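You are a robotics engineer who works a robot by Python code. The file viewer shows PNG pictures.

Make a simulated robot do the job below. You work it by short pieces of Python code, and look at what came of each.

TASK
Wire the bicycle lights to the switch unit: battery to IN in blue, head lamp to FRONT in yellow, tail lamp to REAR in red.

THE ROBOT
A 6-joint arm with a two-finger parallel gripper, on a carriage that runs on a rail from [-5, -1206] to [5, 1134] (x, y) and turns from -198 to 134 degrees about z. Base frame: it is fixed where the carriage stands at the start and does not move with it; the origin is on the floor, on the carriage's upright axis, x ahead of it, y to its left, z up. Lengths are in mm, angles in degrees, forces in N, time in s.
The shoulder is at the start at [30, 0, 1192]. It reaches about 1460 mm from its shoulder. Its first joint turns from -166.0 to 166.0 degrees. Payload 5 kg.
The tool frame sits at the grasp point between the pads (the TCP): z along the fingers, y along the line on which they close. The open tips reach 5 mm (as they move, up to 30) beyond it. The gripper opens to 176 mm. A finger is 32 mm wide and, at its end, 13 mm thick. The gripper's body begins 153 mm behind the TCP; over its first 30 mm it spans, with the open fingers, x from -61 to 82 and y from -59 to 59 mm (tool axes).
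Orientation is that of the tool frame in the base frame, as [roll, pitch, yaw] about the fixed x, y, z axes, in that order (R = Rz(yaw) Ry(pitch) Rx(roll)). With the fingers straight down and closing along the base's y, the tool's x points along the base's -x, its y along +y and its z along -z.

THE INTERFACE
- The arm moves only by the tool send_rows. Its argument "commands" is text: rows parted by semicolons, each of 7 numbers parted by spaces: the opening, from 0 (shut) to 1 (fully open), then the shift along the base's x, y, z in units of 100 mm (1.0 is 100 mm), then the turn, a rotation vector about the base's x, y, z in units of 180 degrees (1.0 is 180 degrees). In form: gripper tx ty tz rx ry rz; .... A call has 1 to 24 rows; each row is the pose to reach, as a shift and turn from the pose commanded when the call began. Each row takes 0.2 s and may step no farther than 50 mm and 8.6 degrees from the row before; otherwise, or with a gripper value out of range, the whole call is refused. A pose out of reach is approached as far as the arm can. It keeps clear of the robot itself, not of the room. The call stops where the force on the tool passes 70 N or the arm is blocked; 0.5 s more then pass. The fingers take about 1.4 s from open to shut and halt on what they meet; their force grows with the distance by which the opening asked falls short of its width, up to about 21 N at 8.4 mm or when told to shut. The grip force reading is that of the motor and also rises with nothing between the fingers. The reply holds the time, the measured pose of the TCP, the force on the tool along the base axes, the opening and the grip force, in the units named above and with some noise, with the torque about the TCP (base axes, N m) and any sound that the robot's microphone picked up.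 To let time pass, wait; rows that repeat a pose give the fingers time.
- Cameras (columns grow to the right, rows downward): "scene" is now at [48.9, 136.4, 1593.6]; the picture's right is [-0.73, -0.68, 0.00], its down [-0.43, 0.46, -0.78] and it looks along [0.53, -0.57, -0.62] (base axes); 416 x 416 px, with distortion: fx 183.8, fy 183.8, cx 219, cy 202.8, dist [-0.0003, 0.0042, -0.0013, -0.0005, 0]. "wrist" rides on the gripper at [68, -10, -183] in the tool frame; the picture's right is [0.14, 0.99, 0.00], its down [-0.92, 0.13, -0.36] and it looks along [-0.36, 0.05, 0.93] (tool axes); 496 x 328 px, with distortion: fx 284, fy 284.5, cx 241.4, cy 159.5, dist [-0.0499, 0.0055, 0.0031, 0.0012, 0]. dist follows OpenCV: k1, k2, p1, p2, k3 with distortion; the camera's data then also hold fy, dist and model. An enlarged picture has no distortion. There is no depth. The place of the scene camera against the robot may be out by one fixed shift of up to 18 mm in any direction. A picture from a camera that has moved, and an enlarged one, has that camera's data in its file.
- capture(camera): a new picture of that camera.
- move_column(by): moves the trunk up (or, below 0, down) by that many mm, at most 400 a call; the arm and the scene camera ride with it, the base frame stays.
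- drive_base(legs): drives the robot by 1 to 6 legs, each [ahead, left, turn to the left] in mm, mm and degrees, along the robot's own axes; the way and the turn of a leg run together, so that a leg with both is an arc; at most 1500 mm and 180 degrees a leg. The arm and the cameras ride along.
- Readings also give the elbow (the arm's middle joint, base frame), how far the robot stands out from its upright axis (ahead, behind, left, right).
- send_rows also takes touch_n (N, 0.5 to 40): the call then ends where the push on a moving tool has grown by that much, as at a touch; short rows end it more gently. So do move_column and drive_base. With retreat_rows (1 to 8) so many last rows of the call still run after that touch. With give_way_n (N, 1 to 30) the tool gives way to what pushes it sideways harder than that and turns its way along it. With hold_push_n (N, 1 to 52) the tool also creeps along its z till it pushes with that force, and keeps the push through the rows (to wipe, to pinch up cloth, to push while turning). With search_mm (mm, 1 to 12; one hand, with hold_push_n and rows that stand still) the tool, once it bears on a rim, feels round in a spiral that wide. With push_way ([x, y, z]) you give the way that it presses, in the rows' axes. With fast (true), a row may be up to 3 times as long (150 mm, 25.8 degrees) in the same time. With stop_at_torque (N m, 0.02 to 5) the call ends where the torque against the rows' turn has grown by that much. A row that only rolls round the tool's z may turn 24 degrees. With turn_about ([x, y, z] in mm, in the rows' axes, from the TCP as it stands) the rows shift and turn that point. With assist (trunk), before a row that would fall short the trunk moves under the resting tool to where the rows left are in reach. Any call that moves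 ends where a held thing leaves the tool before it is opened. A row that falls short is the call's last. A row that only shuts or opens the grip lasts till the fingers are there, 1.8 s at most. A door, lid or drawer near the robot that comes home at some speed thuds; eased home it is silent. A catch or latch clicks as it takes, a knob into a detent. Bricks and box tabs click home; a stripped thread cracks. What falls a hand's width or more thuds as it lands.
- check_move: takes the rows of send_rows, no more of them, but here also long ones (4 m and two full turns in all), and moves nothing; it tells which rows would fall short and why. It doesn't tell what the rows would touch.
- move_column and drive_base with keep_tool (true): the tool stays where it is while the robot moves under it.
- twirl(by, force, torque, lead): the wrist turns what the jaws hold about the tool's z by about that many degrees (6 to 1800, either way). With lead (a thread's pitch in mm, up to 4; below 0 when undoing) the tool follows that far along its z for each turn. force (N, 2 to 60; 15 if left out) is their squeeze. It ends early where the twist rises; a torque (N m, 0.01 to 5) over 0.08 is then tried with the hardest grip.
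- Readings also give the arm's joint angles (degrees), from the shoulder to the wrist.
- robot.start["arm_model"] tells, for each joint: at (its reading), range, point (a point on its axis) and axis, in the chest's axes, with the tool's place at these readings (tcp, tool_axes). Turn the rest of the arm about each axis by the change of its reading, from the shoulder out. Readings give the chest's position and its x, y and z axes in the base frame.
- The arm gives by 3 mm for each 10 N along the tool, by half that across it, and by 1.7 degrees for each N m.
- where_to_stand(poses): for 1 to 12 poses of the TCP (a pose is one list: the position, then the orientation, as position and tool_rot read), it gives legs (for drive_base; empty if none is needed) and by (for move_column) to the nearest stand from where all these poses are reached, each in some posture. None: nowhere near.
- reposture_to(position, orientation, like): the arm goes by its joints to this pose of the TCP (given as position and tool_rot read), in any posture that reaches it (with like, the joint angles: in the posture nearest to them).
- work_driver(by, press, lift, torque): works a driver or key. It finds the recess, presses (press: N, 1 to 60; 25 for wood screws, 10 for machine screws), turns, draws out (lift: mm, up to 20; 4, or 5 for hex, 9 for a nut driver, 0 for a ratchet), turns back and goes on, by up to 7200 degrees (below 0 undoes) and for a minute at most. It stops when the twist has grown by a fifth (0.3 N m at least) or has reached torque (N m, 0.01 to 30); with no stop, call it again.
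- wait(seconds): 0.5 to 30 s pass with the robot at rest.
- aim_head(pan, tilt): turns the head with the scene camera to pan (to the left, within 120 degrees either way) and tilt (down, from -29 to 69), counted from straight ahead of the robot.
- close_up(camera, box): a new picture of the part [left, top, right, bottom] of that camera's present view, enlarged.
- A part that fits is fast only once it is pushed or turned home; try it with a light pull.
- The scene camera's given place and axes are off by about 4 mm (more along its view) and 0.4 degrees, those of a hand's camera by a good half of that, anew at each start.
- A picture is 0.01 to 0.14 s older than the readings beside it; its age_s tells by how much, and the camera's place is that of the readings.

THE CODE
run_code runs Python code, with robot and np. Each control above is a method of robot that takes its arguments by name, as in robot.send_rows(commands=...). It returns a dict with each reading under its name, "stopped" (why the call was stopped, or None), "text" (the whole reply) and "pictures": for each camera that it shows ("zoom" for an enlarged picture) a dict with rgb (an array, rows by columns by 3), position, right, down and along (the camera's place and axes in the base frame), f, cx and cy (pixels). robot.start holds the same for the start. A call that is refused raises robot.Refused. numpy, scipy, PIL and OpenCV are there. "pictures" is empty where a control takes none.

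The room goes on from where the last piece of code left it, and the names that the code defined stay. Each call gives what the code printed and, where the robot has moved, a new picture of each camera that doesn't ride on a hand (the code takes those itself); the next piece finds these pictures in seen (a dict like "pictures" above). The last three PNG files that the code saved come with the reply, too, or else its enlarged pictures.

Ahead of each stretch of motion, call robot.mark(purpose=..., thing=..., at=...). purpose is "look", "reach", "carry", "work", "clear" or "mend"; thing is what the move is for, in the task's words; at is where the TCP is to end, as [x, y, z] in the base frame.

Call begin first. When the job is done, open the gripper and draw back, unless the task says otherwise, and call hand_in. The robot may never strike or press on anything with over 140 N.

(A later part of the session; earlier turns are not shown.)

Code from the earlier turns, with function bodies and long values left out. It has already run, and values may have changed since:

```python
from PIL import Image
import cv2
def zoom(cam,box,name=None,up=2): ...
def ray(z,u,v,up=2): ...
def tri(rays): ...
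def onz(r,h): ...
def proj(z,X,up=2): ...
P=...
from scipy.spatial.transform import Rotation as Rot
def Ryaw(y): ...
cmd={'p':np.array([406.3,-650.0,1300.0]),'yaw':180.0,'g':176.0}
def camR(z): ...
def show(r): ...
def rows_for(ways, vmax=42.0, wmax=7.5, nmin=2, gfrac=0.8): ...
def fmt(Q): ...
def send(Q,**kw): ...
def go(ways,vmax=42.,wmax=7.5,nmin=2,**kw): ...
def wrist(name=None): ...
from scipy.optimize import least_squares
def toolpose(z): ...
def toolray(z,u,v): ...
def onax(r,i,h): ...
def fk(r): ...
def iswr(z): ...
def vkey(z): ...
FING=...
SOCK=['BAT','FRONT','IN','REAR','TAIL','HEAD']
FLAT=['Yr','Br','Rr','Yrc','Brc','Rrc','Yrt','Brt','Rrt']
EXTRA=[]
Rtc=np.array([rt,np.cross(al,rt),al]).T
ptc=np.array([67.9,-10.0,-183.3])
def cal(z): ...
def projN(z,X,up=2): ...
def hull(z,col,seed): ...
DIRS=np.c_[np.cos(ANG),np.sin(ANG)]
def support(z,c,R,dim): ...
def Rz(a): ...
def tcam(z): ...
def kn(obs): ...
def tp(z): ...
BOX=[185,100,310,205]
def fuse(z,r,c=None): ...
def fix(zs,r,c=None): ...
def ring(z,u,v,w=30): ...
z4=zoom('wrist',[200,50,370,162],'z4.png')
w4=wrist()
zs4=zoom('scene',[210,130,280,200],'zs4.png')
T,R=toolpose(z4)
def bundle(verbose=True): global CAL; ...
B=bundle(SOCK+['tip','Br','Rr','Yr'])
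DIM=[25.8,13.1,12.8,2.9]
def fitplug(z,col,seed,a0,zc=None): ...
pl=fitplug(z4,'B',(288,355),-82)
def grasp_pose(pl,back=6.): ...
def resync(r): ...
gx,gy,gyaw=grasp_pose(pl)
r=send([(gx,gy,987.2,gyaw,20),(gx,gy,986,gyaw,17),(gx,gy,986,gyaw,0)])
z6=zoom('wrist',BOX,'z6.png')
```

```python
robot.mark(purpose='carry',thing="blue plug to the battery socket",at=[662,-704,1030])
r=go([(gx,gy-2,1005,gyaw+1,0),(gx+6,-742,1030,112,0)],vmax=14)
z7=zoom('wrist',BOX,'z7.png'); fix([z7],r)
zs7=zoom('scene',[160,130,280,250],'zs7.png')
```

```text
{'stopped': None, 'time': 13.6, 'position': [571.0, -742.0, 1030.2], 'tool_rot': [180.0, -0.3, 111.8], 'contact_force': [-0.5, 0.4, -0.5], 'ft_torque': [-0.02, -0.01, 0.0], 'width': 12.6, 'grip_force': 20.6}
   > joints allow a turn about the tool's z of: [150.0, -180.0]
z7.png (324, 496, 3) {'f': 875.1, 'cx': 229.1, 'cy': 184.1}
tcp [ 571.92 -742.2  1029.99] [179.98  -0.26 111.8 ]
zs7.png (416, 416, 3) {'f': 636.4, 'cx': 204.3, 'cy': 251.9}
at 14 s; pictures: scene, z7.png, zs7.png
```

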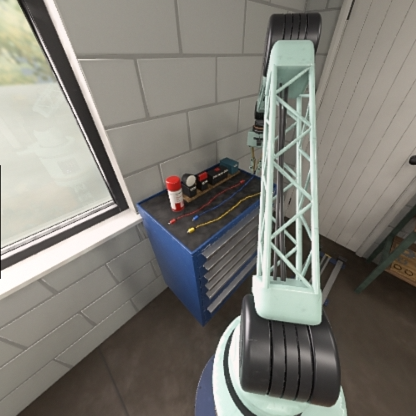

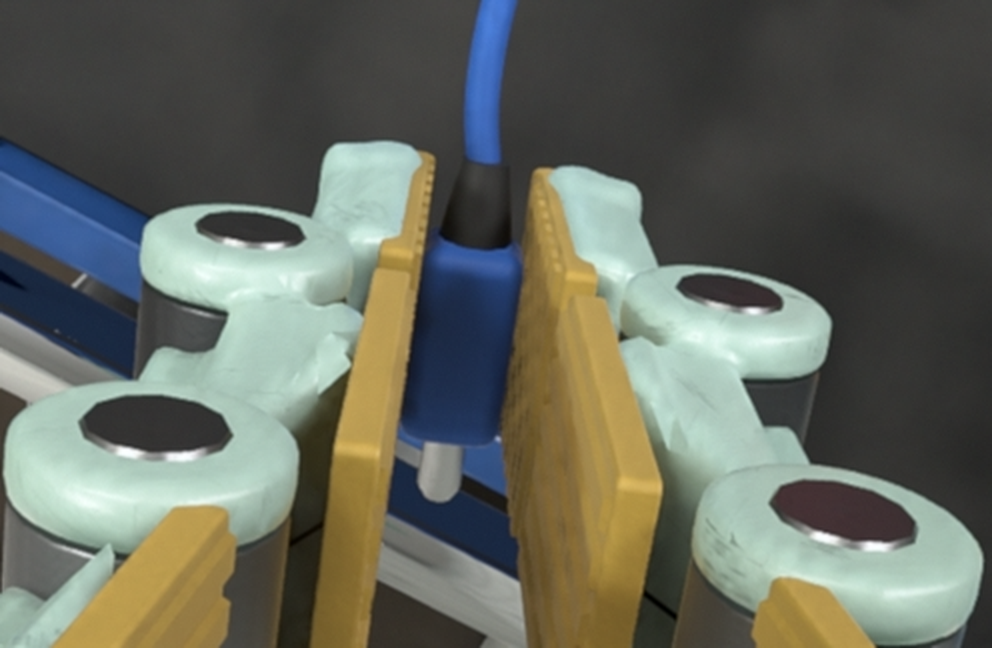

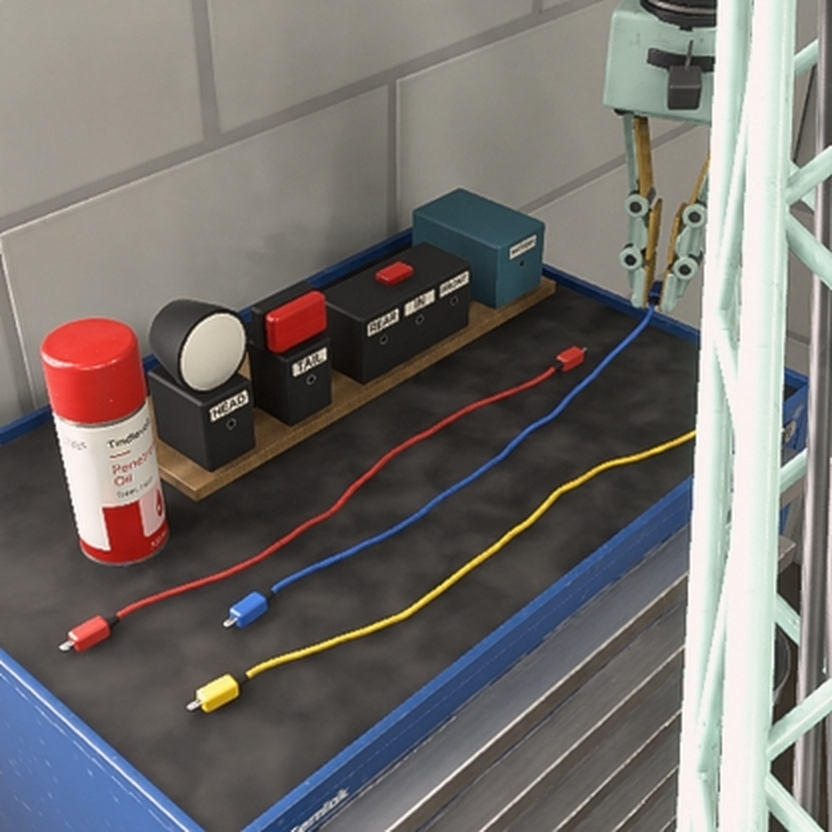

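```python
r=go([(600,-752,1030,142,0),(640,-725,1030,172,0),(662,-704.4,1029.9,179.7,0)],vmax=22)
z8=zoom('wrist',BOX,'z8.png'); w8=wrist('w8.png'); z8b=zoom('wrist',[330,130,496,240]); z8c=zoom('wrist',[200,150,284,205],'z8c.png'); p8=fix([z8,w8,z8b,z8c],r,None if r['stopped'] else cmd['p'])
print(projN(cal(z8c),[B['BAT']]),projN(cal(z8b),[B['FRONT'],B['IN']]))
```

```text
{'stopped': None, 'time': 16.4, 'position': [661.9, -703.7, 1031.3], 'tool_rot': [180.0, 0.1, 179.7], 'contact_force': [0.3, 0.1, -0.6], 'ft_torque': [0.01, 0.03, -0.02], 'width': 13.3, 'grip_force': 20.5}
   > joints allow a turn about the tool's z of: [220.0, -120.0]
z8.png (324, 496, 3) {'f': 875.1, 'cx': 229.1, 'cy': 184.1}
None (324, 496, 3) {'f': 802.6, 'cx': -251.3, 'cy': 89.6}
z8c.png (324, 496, 3) {'f': 1673.2, 'cx': 244.6, 'cy': 56.1}
tcp [ 662.45 -704.13 1030.06] [-179.96    0.2   179.63]
[[437.47 440.09]] [[122.72 415.91]
 [421.87 453.2 ]]
at 16 s; pictures: scene, z8.png, w8.png, z8c.png
```

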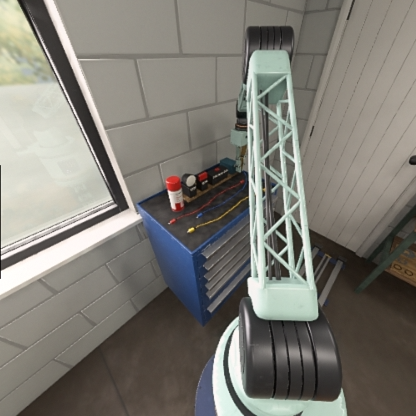

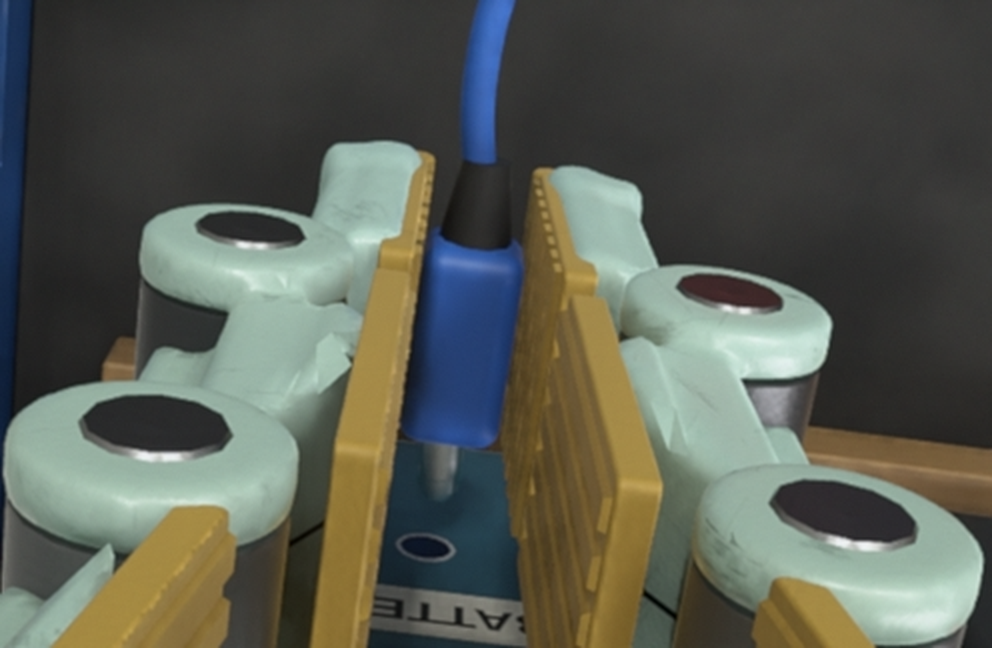

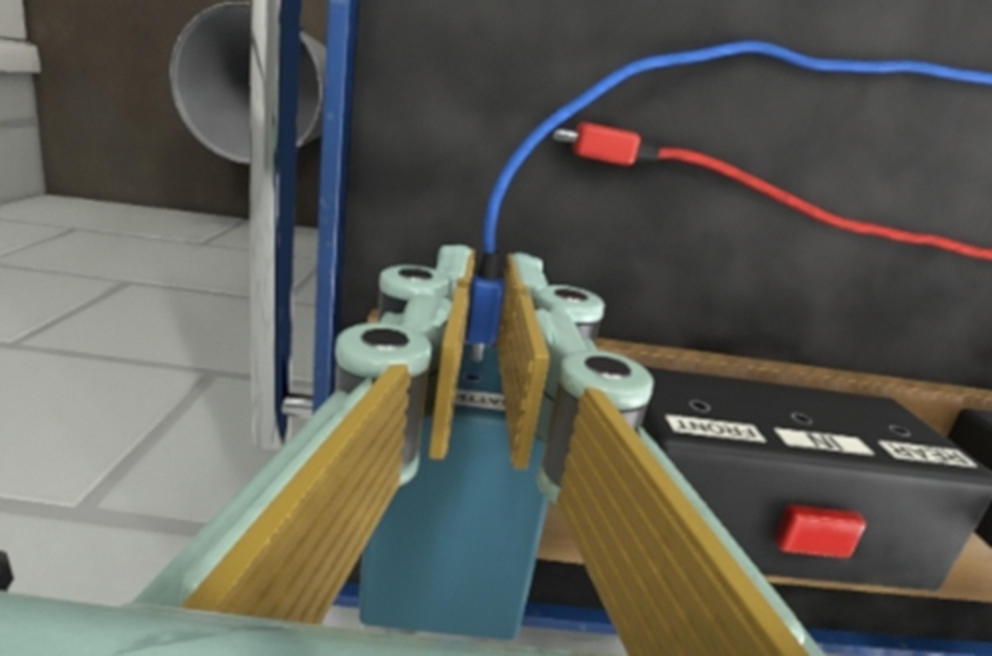

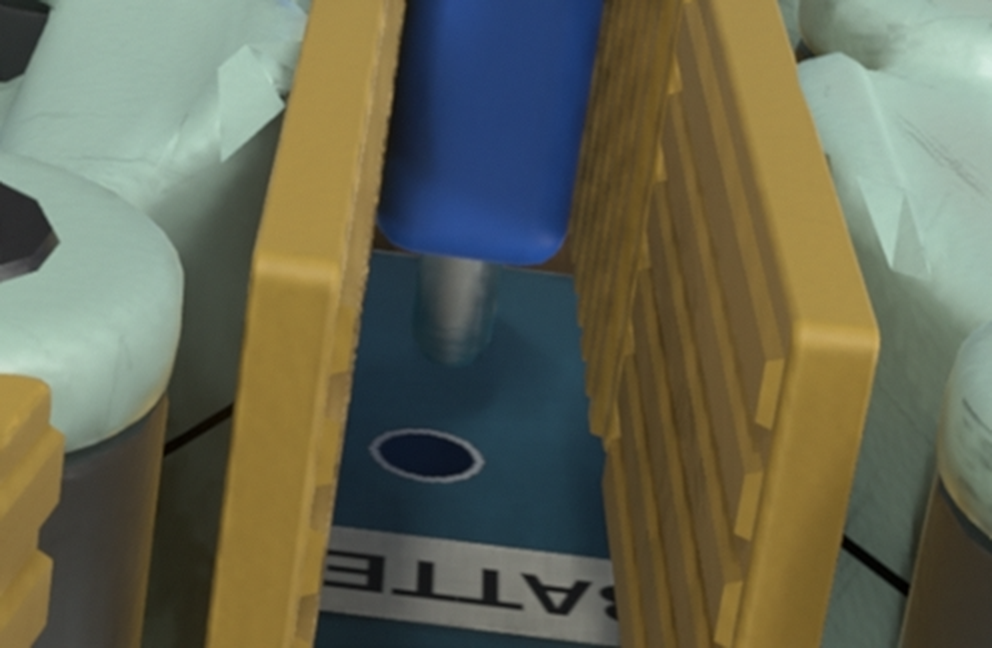

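```python
P['BAT'].append((z8c,427,455.5)); 
P['FRONT'].append(ring(z8b,118,422,36));P['IN'].append(ring(z8b,417,460,36)); u=projN(cal(z8b),[B['REAR']])[0]; P['REAR'].append(ring(z8b,u[0]-4,u[1]+5,34))
print([P[k][-1][1:] for k in('FRONT','IN','REAR')],u)
def annot(z,pts,name,gamma=1):
    im=cv2.resize(z['rgb'],None,fx=2,fy=2,interpolation=cv2.INTER_CUBIC); im=(255*(im/255.)**gamma).astype(np.uint8)
    for p in pts: cv2.drawMarker(im,(int(round(p[0])),int(round(p[1]))),(0,255,0),cv2.MARKER_CROSS,12,1)
    Image.fromarray(im).save(name)
annot(z8b,[P[k][-1][1:] for k in('FRONT','IN','REAR')],'a.png')
```

```text
[(113.6, 424.1), (409.5, 463.8), (704.1, 498.6)] [715.75 490.89]
at 16 s; pictures: a.png
```

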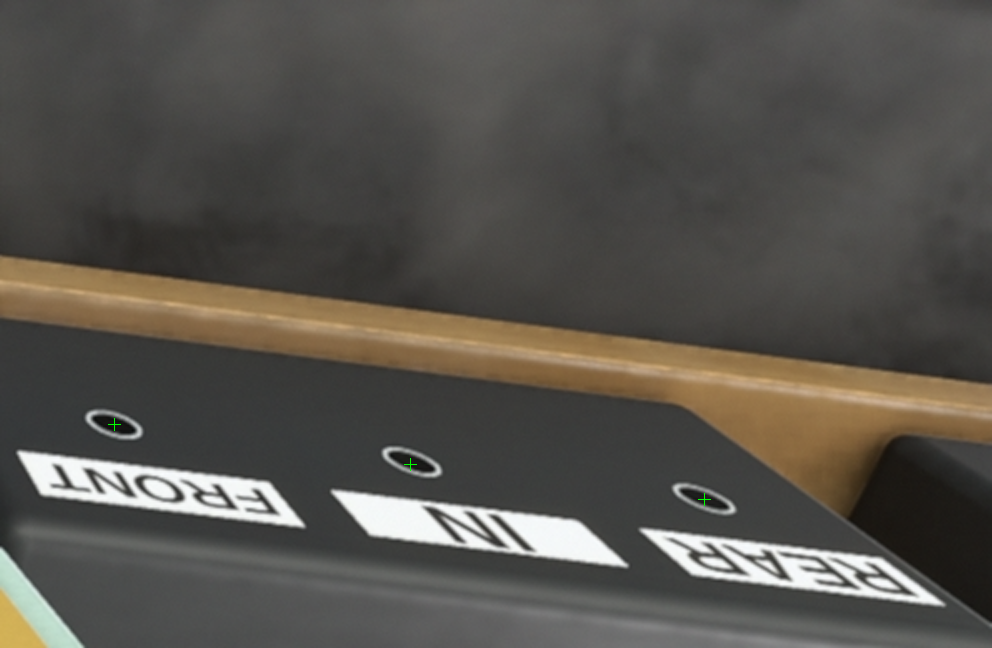

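```python
P['IN'][-1]=(z8b,411.5,462)
B=bundle(SOCK+['Rr','Yr'])
ZP=986.6-CAL[16]; print('plug depth in tool',ZP,'socket above plug',CAL[15]-CAL[16])
print('pin tip',onax(ray(tcam(z8c),451,366),2,ZP),'pin mid',onax(ray(tcam(z8c),456,300),2,ZP),'hole',onax(ray(tcam(z8c),427,455.5),2,p8[2]-CAL[15]))
T,R=toolpose(z8c); print(R.T@(B['BAT']-T))
```

```text
cost 12.0 101 wrist [ 0.06 -0.85 -0.82  0.06 -0.12  0.11] [0.53 0.68 1.5  0.1  0.11 0.13] scene [-2.78  8.42 -8.36 -0.45 -0.   -0.04] 
zo,zc,hw,zs,zp [   3.21   27.74   15.71 1009.23  966.25] [1.52 1.94 0.26 1.78 1.75]
BAT [ 696.75 -704.56 1009.33] [0.64 0.47 1.79]
FRONT [ 697.35 -609.82 1009.14] [0.65 0.51 1.78]
IN [ 697.77 -564.97 1009.19] [0.7  0.61 1.79]
REAR [ 698.12 -520.05 1009.25] [0.75 0.7  1.78]
TAIL [ 698.36 -435.11 1009.23] [0.98 0.82 1.8 ]
HEAD [ 698.9  -350.19 1009.22] [1.14 0.98 1.81]
Yr [ 454.79 -682.22  966.29] [0.51 0.52 1.78]
Rr [ 602.69 -661.04  966.16] [0.5  0.44 1.8 ]
plug depth in tool 20.349796521407143 socket above plug 42.97640699356839
pin tip [-27.73   0.27  20.35] pin mid [-22.85  -0.04  20.35] hole [-34.87  -0.43  20.84]
[-34.23  -0.2   20.85]
at 16 s; pictures: none, as the robot has not moved
```

```python
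robot.mark(purpose='work',thing="blue plug into the battery socket",at=[679,-705,1029.5])
r=send([(x,-704.9,1029.5,179.6,0) for x in (664,667,669.5,671.5,673.5,675.5,677.5,679,680.5)],touch_n=10)
z9=zoom('wrist',BOX,'z9.png'); p9=fix([z9],r); print(fk(r)[0])
```

```text
{'stopped': "stopped in row 9: the force on the tool changed by as much as was asked; the commanded pose now lies on the row's line, as far along as the tool got", 'time': 18.6, 'position': [674.3, -704.3, 1031.5], 'tool_rot': [179.7, 0.0, 179.8], 'contact_force': [-2.1, 0.4, 1.9], 'ft_torque': [0.0, -0.01, -0.02], 'width': 12.6, 'grip_force': 20.4}
   > joints allow a turn about the tool's z of: [220.0, -120.0]
   > stopped in row 9: the force on the tool changed by as much as was asked; the commanded pose now lies on the row's line, as far along as the tool got
z9.png (324, 496, 3) {'f': 875.1, 'cx': 229.1, 'cy': 184.1}
tcp [ 674.91 -704.61 1030.64] [179.7    0.07 179.8 ]
[ 674.75 -704.82 1029.96]
at 19 s; pictures: scene, z9.png
```

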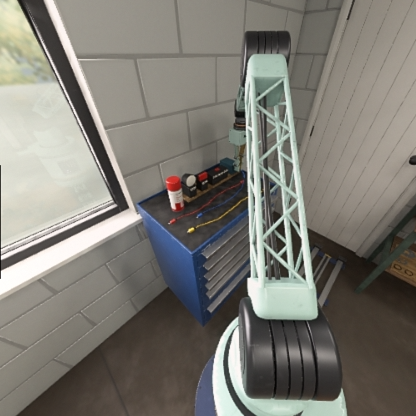

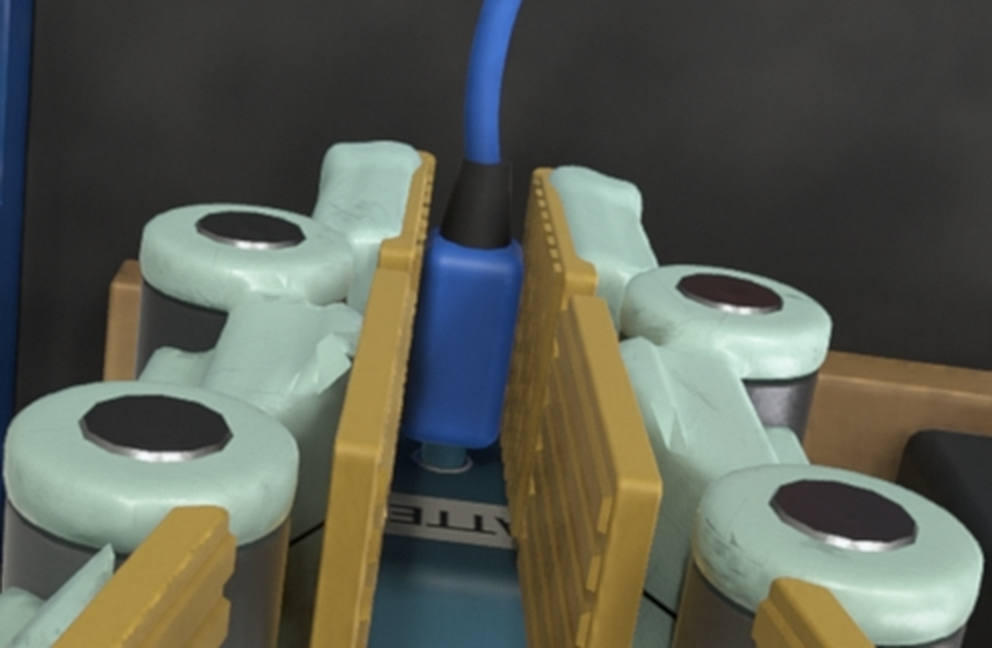

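```python
def press(F=18,n=6,dz=0,dy=0,**kw):
    r=robot.send_rows(commands='; '.join(['0 0 %.4f %.4f 0 0 0'%(dy/100,dz/100)]*n),hold_push_n=F,push_way=[1,0,0],**kw); show(r); return r
r=press(18,6,dz=0.4)
z10=zoom('wrist',BOX,'z10.png'); p10=fix([z10],r); print(fk(r)[0])
```

```text
{'stopped': None, 'time': 19.9, 'position': [679.3, -704.6, 1029.8], 'tool_rot': [179.5, -0.6, 179.8], 'contact_force': [-12.7, 1.6, 3.6], 'ft_torque': [0.06, 0.25, 0.07], 'width': 12.6, 'grip_force': 20.6}
   > mean force: [-10.03, 2.45, 2.75]
   > joints allow a turn about the tool's z of: [220.0, -120.0]
   > heard: snap
z10.png (324, 496, 3) {'f': 875.1, 'cx': 229.1, 'cy': 184.1}
tcp [ 679.5  -705.03 1030.81] [179.48  -0.44 179.8 ]
[ 679.42 -705.68 1031.01]
at 20 s; pictures: scene, z10.png
```

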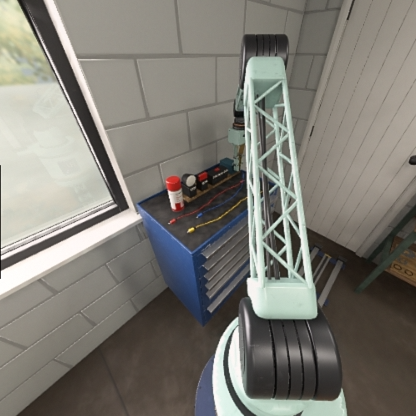

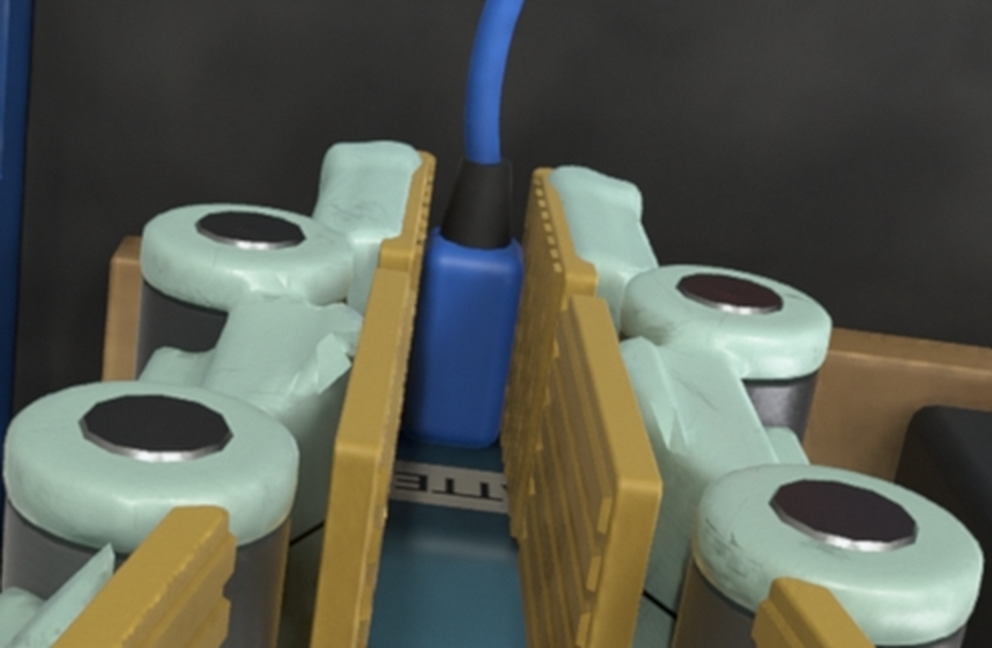

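```python
def nudge(dx,dy=0,dz=0,g=0,n=3,**kw):
    r=robot.send_rows(commands='; '.join(['%.4f %.4f %.4f %.4f 0 0 0'%(g/176,dx/100,dy/100,dz/100)]*n),**kw); show(r); return r
r=nudge(-3.0,0.2,0.5)
z11=zoom('wrist',BOX,'z11.png'); p11=fix([z11],r); print(fk(r)[0])
zs11=zoom('scene',[160,165,240,245],'zs11.png')
```

```text
{'stopped': None, 'time': 20.6, 'position': [679.2, -704.4, 1029.8], 'tool_rot': [-179.9, -0.3, 179.8], 'contact_force': [-5.4, -0.3, 0.7], 'ft_torque': [0.01, 0.07, 0.0], 'width': 12.6, 'grip_force': 20.7}
   > mean force: [-5.18, 0.06, -0.35]
   > joints allow a turn about the tool's z of: [220.0, -120.0]
z11.png (324, 496, 3) {'f': 875.1, 'cx': 229.1, 'cy': 184.1}
tcp [ 679.74 -704.51 1030.76] [179.89  -0.25 179.81]
[ 679.13 -704.93 1030.52]
zs11.png (416, 416, 3) {'f': 955.3, 'cx': 306.7, 'cy': 196.2}
at 21 s; pictures: scene, z11.png, zs11.png
```

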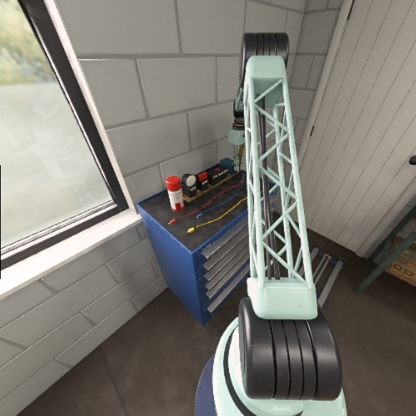

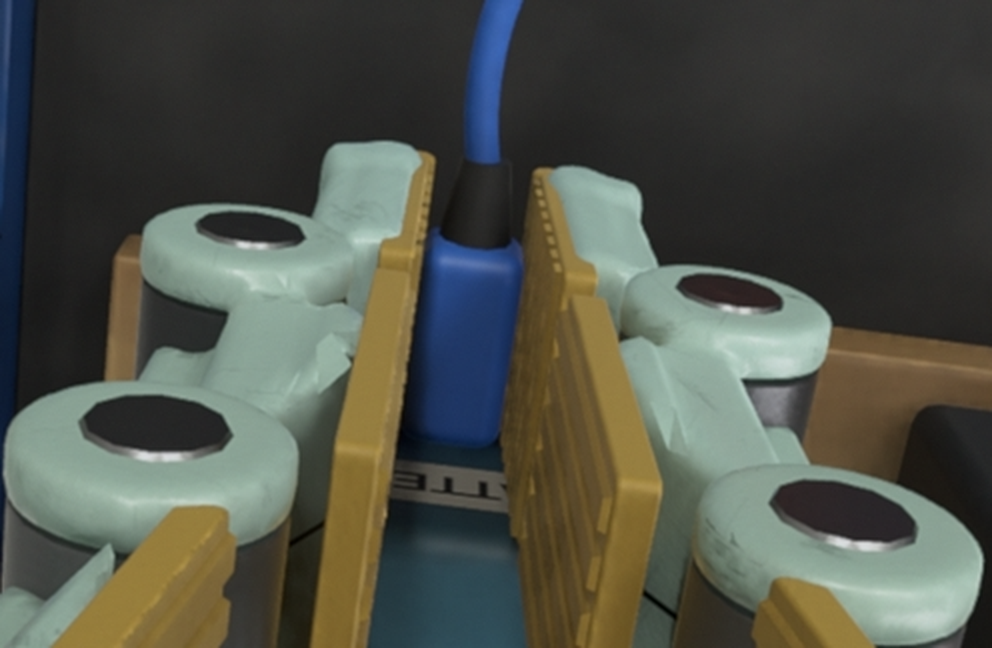

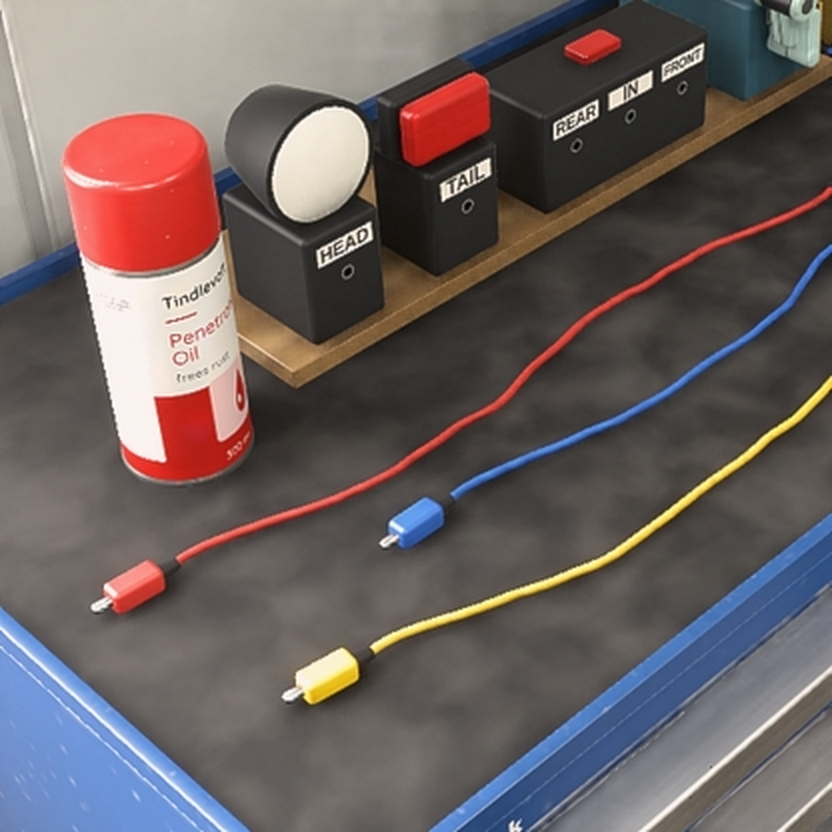

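```python
r=nudge(-3.2)
z11=zoom('wrist',BOX,'z11.png'); p11=fix([z11],r); print(fk(r)[0])
pl=fitplug(zs11,'B',(416,522),90)
print(onz(ray(cal(zs11),381,546),966.2),onz(ray(cal(zs11),454,495),966.2))
```

```text
{'stopped': None, 'time': 21.3, 'position': [679.0, -704.4, 1029.6], 'tool_rot': [-180.0, 0.1, 179.8], 'contact_force': [3.3, -0.3, 0.0], 'ft_torque': [-0.02, -0.06, 0.01], 'width': 12.6, 'grip_force': 20.1}
   > mean force: [2.6, -1.02, -0.39]
   > joints allow a turn about the tool's z of: [220.0, -120.0]
z11.png (324, 496, 3) {'f': 875.1, 'cx': 229.1, 'cy': 184.1}
tcp [ 678.82 -703.93 1030.7 ] [-179.94    0.06  179.79]
[ 678.16 -703.81 1031.08]
plug [ 568.05 -275.88   90.59] rms 0.56  free z [ 564.39 -272.91  970.59   90.79]
[ 568.02 -253.64  966.2 ] [ 569.06 -301.27  966.2 ]
at 21 s; pictures: scene, z11.png
```

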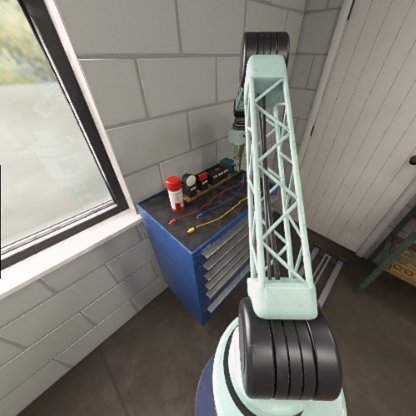

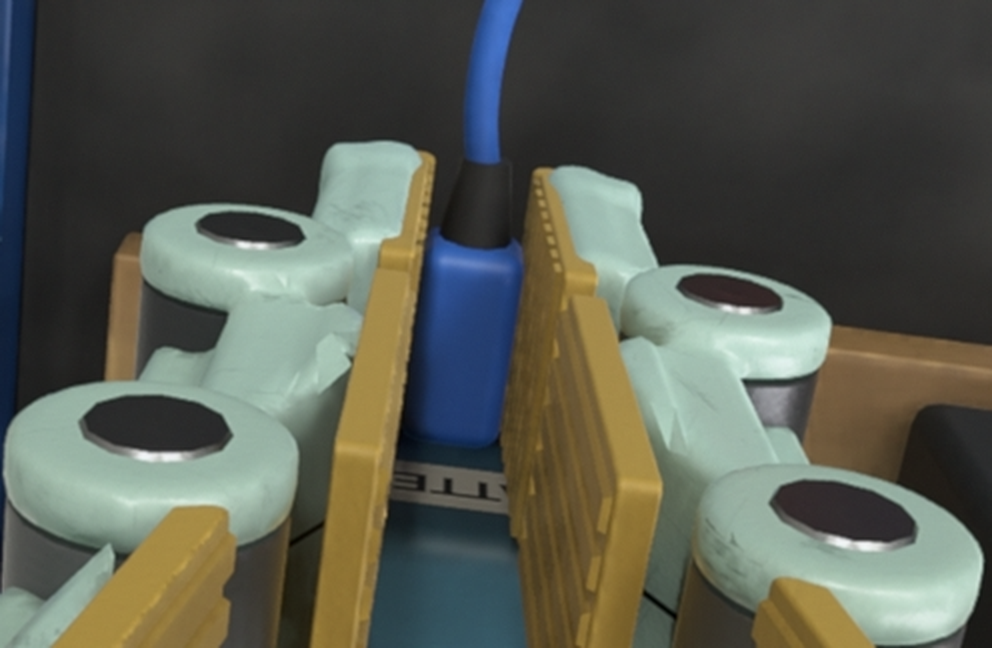

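```python
cmd['p']=np.array([677.9,-704.2,1030.7]);cmd['yaw']=179.7
def release(g=26):
    x,y,z=cmd['p']; yw=cmd['yaw']
    return send([(x+1,y,z,yw,g),(x+1,y,z,yw,g),(x+1,y,z,yw,g),(x-1,y,z+8,yw,g),(x-6,y,z+26,yw,g)])
robot.mark(purpose='clear',thing="blue plug in the battery",at=[672,-704,1057])
r=release()
gx,gy,gyaw=grasp_pose(pl)
robot.mark(purpose='reach',thing="blue lead's second plug",at=[gx,gy,986])
r=go([(640,-670,1085,188,30),(580,-400,1075,250,30),(gx,gy-8,1035,gyaw-1,30),(gx,gy,1010,gyaw,30)])
z12=zoom('wrist',BOX,'z12.png'); w12=wrist('w12.png'); p12=fix([z12,w12],r,cmd['p']); print(fk(r)[0],cmd)
u=projN(cal(z12),[[pl[0],pl[1],966.2]])[0]; pl=fitplug(z12,'B',u,pl[2])
```

```text
{'stopped': None, 'time': 23.0, 'position': [671.5, -703.3, 1056.8], 'tool_rot': [-180.0, 0.2, 179.8], 'contact_force': [-0.4, -0.3, -0.2], 'ft_torque': [0.02, 0.03, 0.0], 'width': 26.2, 'grip_force': 0.1}
   > joints allow a turn about the tool's z of: [220.0, -120.0]
{'stopped': None, 'time': 26.7, 'position': [567.9, -282.8, 1011.4], 'tool_rot': [180.0, -0.3, -89.4], 'contact_force': [0.4, -0.4, -0.8], 'ft_torque': [-0.01, -0.01, 0.0], 'width': 29.9, 'grip_force': 0.0}
   > joints allow a turn about the tool's z of: [290.0, -50.0]
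z12.png (324, 496, 3) {'f': 875.1, 'cx': 229.1, 'cy': 184.1}
tcp [ 567.95 -281.95 1010.05] [179.92  -0.22 -89.34]
[ 567.7  -281.2  1009.77] {'p': array([ 568.11, -281.88, 1010.  ]), 'yaw': np.float64(270.5896659288185), 'g': np.float64(30.0)}
plug [ 567.89 -274.2    90.28] rms 1.32  free z [ 567.69 -273.13  963.05   90.37]
at 27 s; pictures: scene, z12.png, w12.png
```

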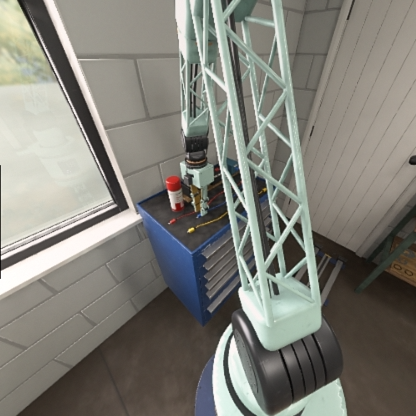

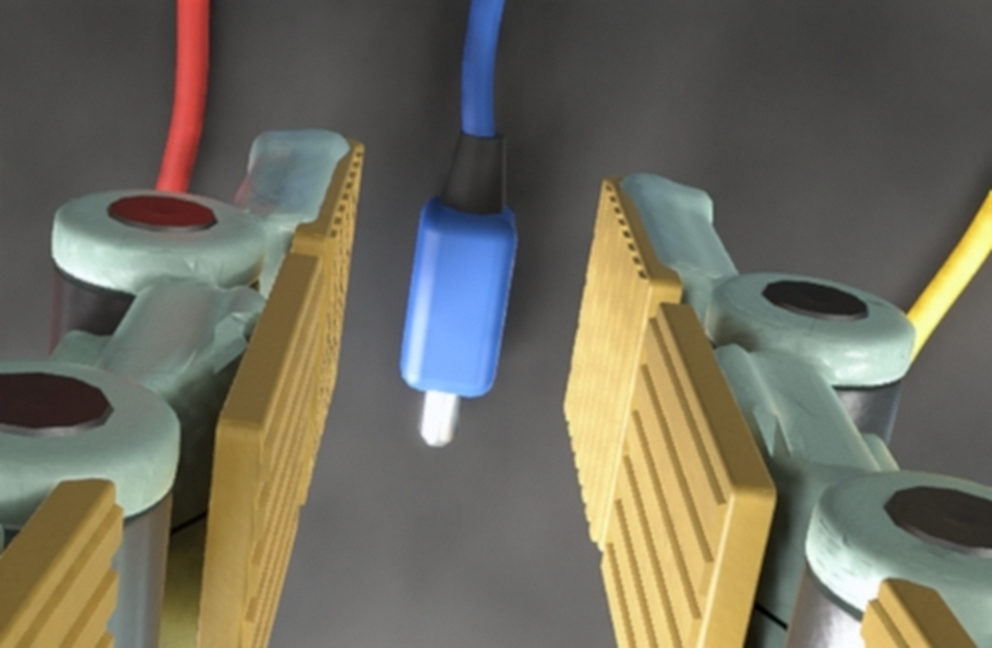

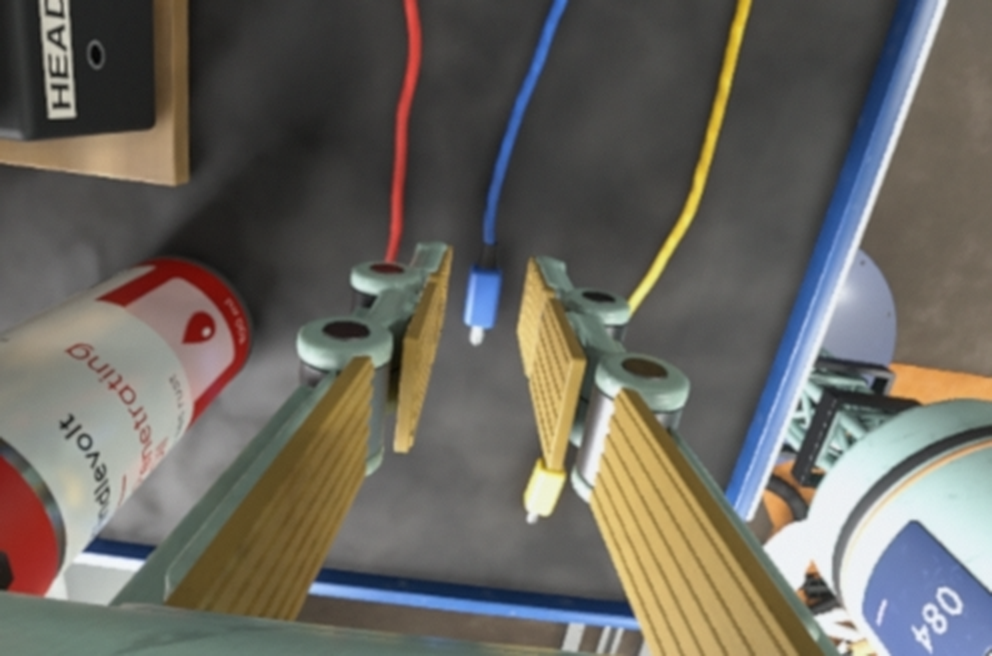

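```python
z12b=zoom('wrist',[0,0,130,86]); z12b['position']=z12['position']
u=projN(cal(z12b),[B['HEAD']])[0]; o=ring(z12b,u[0],u[1],60); print(u,o[1:]); annot(z12b,[o[1:]],'a.png')
def grip(pl,g=30):
    gx,gy,gyaw=grasp_pose(pl)
    Q=list(rows_for([(gx,gy,998,gyaw,min(g,26)),(gx,gy,988,gyaw,21)],vmax=14))+[(gx,gy,986.4,gyaw,17),(gx,gy,986.2,gyaw,17),(gx,gy,986.2,gyaw,0)]
    return send(Q)
r=grip(pl)
z13=zoom('wrist',BOX,'z13.png'); p13=fix([z13],r,cmd['p']); print(fk(r)[0])
```

```text
None (324, 496, 3) {'f': 966.2, 'cx': 876.2, 'cy': 578.0}
[374.13 196.59] (380.7, 216.5)
{'stopped': None, 'time': 28.3, 'position': [566.6, -280.5, 987.8], 'tool_rot': [180.0, -0.2, -89.9], 'contact_force': [-0.3, -0.3, 3.0], 'ft_torque': [0.03, -0.01, -0.02], 'width': 13.2, 'grip_force': 20.2}
   > joints allow a turn about the tool's z of: [290.0, -50.0]
z13.png (324, 496, 3) {'f': 875.1, 'cx': 229.1, 'cy': 184.1}
tcp [ 567.47 -280.5   987.37] [179.87  -0.1  -89.97]
[ 567.44 -280.18  987.73]
at 28 s; pictures: scene, a.png, z13.png
```

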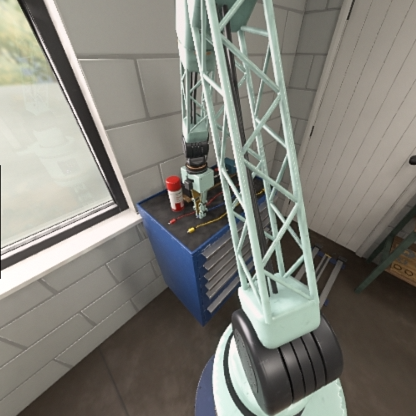

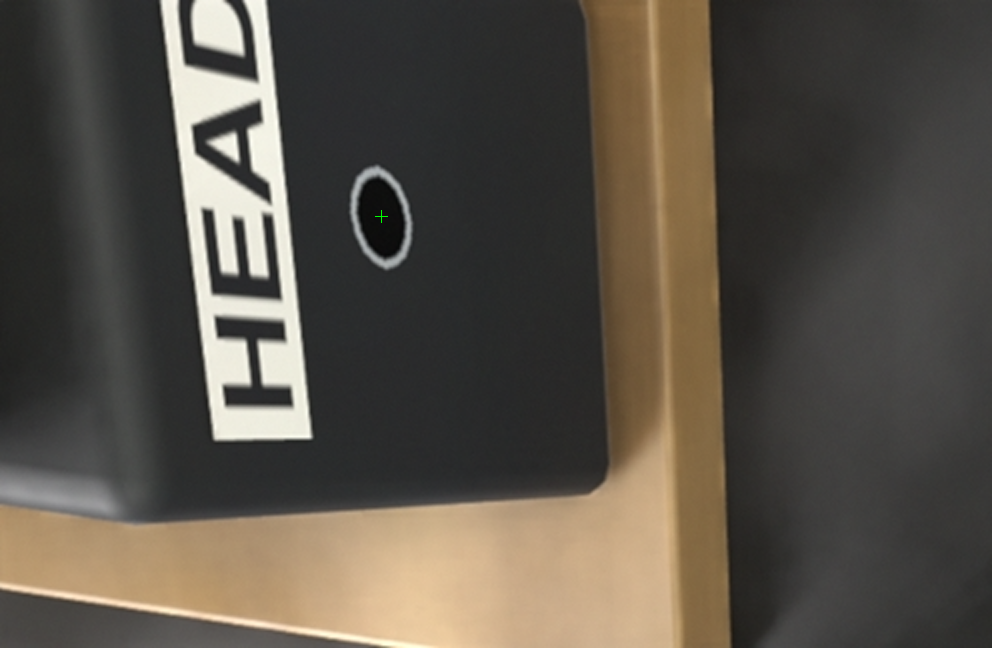

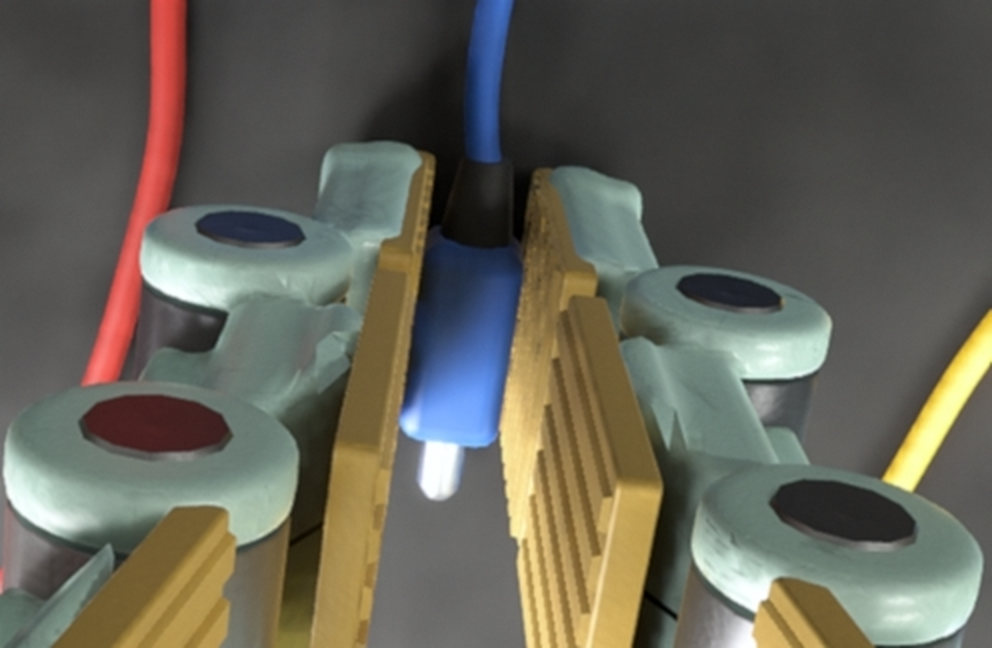

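```python
P['HEAD'].append(o); B=bundle(SOCK)
def pre(k): return B[k][0]-(B['BAT'][0]-679.0)-15, B[k][1], 1030.6
def look_in(k,r,tag):
    zc_=zoom('wrist',[200,150,284,205]); w=wrist('w%s.png'%tag); p=fix([zc_,w],r,None if r['stopped'] else cmd['p'])
    u=projN(cal(zc_),[B[k]])[0]; print('pred',u,'cmd',cmd['p']); annot(zc_,[u],'z%s.png'%tag,0.7); return zc_,w,p
x,y,z=pre('IN')
robot.mark(purpose='carry',thing="blue plug to the IN socket",at=[x,y,z])
r=go([(568.5,-283,1006,268,0),(600,-325,1045,240,0),(640,-450,1048,195,0),(655,-545,1034,181,0),(x,y,z,179.7,0)],vmax=24)
z14,w14,p14=look_in('IN',r,'14')
zs14=zoom('scene',[160,140,280,250],'zs14.png')
```

```text
cost 12.8 103 wrist [ 0.05 -1.02 -1.14  0.05 -0.12  0.09] [0.53 0.67 1.49 0.1  0.11 0.09] scene [-3.55 10.41 -7.5  -0.46  0.02 -0.08] 
zo,zc,hw,zs,zp [   3.19   28.08   15.73 1008.94  966.06] [1.53 1.93 0.26 1.78 1.76]
BAT [ 697.   -704.39 1009.05] [0.6  0.44 1.79]
FRONT [ 697.56 -609.42 1008.86] [0.57 0.39 1.78]
IN [ 697.96 -564.46 1008.91] [0.58 0.45 1.78]
REAR [ 698.28 -519.45 1008.98] [0.6  0.5  1.78]
TAIL [ 698.51 -434.39 1008.93] [0.74 0.57 1.8 ]
HEAD [ 699.  -349.2 1008.9] [0.71 0.55 1.8 ]
{'stopped': None, 'time': 32.4, 'position': [664.5, -565.0, 1031.0], 'tool_rot': [179.7, -0.3, 179.9], 'contact_force': [-0.2, 0.0, -0.3], 'ft_torque': [-0.01, -0.01, -0.02], 'width': 13.2, 'grip_force': 20.3}
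   > joints allow a turn about the tool's z of: [210.0, -130.0]
None (324, 496, 3) {'f': 1673.2, 'cx': 244.6, 'cy': 56.1}
tcp [ 664.36 -564.39 1030.21] [179.75  -0.27 179.91]
pred [433.82 439.94] cmd [ 664.96 -564.46 1030.6 ]
zs14.png (416, 416, 3) {'f': 636.4, 'cx': 204.3, 'cy': 234.6}
at 32 s; pictures: scene, w14.png, z14.png, zs14.png
```

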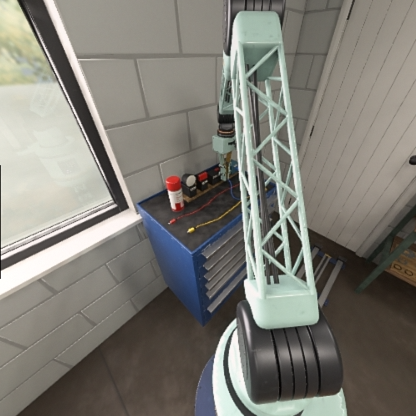

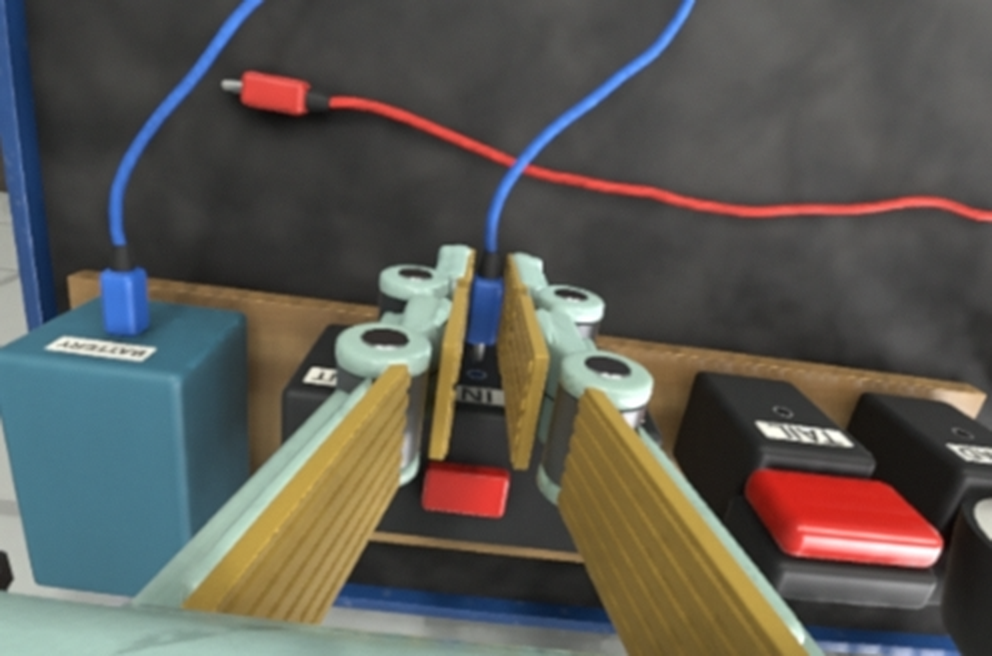

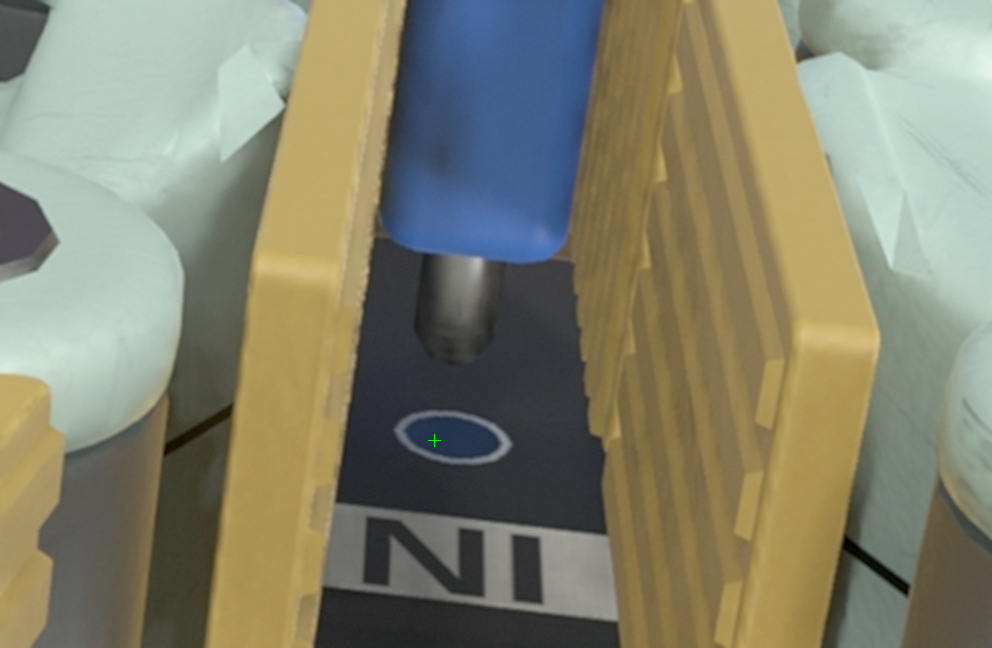

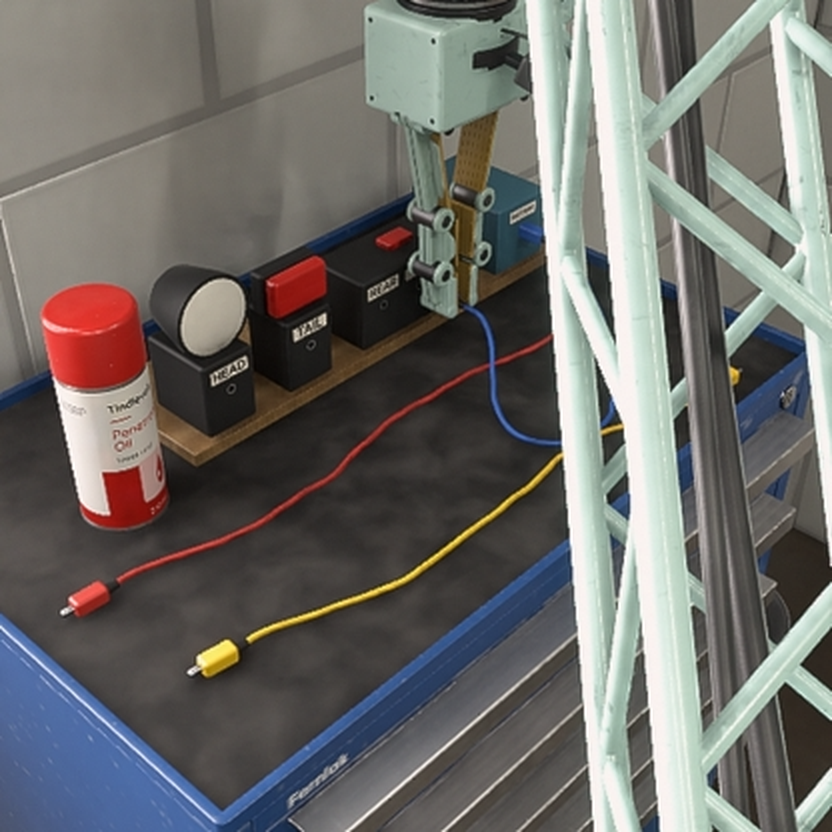

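```python
def offset(zc_,tip,hole):
    a=onax(ray(tcam(zc_),*tip),2,21.3); b=onax(ray(tcam(zc_),*hole),2,21.3); print('tip',a,'hole',b); return a[0]-b[0], b[1]-a[1]
def insert(gap,dy,dz=0,thing=''):
    x,y,z=cmd['p']; y+=dy; z+=dz; yw=cmd['yaw']; xs=x+gap+9.4
    robot.mark(purpose='work',thing=thing,at=[xs,y,z])
    r=send([(x+d,y,z,yw,0) for d in (gap*0.45,gap-0.7,gap+1.5,gap+4)],touch_n=6)
    if r['stopped']: return r,False
    r=press(18,7)
    snap='heard' in r['text']; p=fk(r)[0]; print('fk',p,'expected',xs)
    if not snap: return r,False
    F=r['contact_force']
    r=nudge((F[0]-3)/2.5, np.clip(F[1]/8,-.4,.4), np.clip(F[2]/7,-.6,.6))
    w=wrist(); p,R=fuse(w,r); F=np.array(r['mean force']); print('seated',p,Rot.from_matrix(R).as_euler('xyz',degrees=True))
    cmd['p']=p-F/np.array([2.5,3,3.3])
    return r,True
z14t=zoom('wrist',[360,170,496,260]); z14t['position']=z14['position']
for k in('TAIL','HEAD'):
    u=projN(cal(z14t),[B[k]])[0]; o=ring(z14t,u[0]+6,u[1]-3,30); o=ring(z14t,o[1],o[2]-3,32); print(k,u,o[1:]); P[k].append(o)
annot(z14t,[P[k][-1][1:] for k in('TAIL','HEAD')],'a.png')
P['IN'].append((z14,453,437))
gap,dy=offset(z14,(453,364),(453,437)); print(gap,dy)
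r,ok=insert(gap,dy,0.2,'blue plug into the IN socket')
z15=zoom('wrist',BOX,'z15.png')
```

```text
None (324, 496, 3) {'f': 968.9, 'cx': -407.6, 'cy': -31.9}
TAIL [213.95 258.13] (220.6, 253.6)
HEAD [875.14 341.14] (877.2, 334.3)
tip [-27.89   0.45  21.3 ] hole [-33.35   1.18  21.3 ]
5.461240809015749 0.729156813916056
{'stopped': "stopped in row 4: the force on the tool changed by as much as was asked; the commanded pose now lies on the row's line, as far along as the tool got", 'time': 33.7, 'position': [670.1, -564.5, 1031.9], 'tool_rot': [179.8, -0.3, 179.9], 'contact_force': [-0.4, 0.1, -0.5], 'ft_torque': [-0.04, 0.02, 0.03], 'width': 13.2, 'grip_force': 20.8}
   > joints allow a turn about the tool's z of: [210.0, -130.0]
   > stopped in row 4: the force on the tool changed by as much as was asked; the commanded pose now lies on the row's line, as far along as the tool got
z15.png (324, 496, 3) {'f': 875.1, 'cx': 229.1, 'cy': 184.1}
at 34 s; pictures: scene, a.png, z15.png
```

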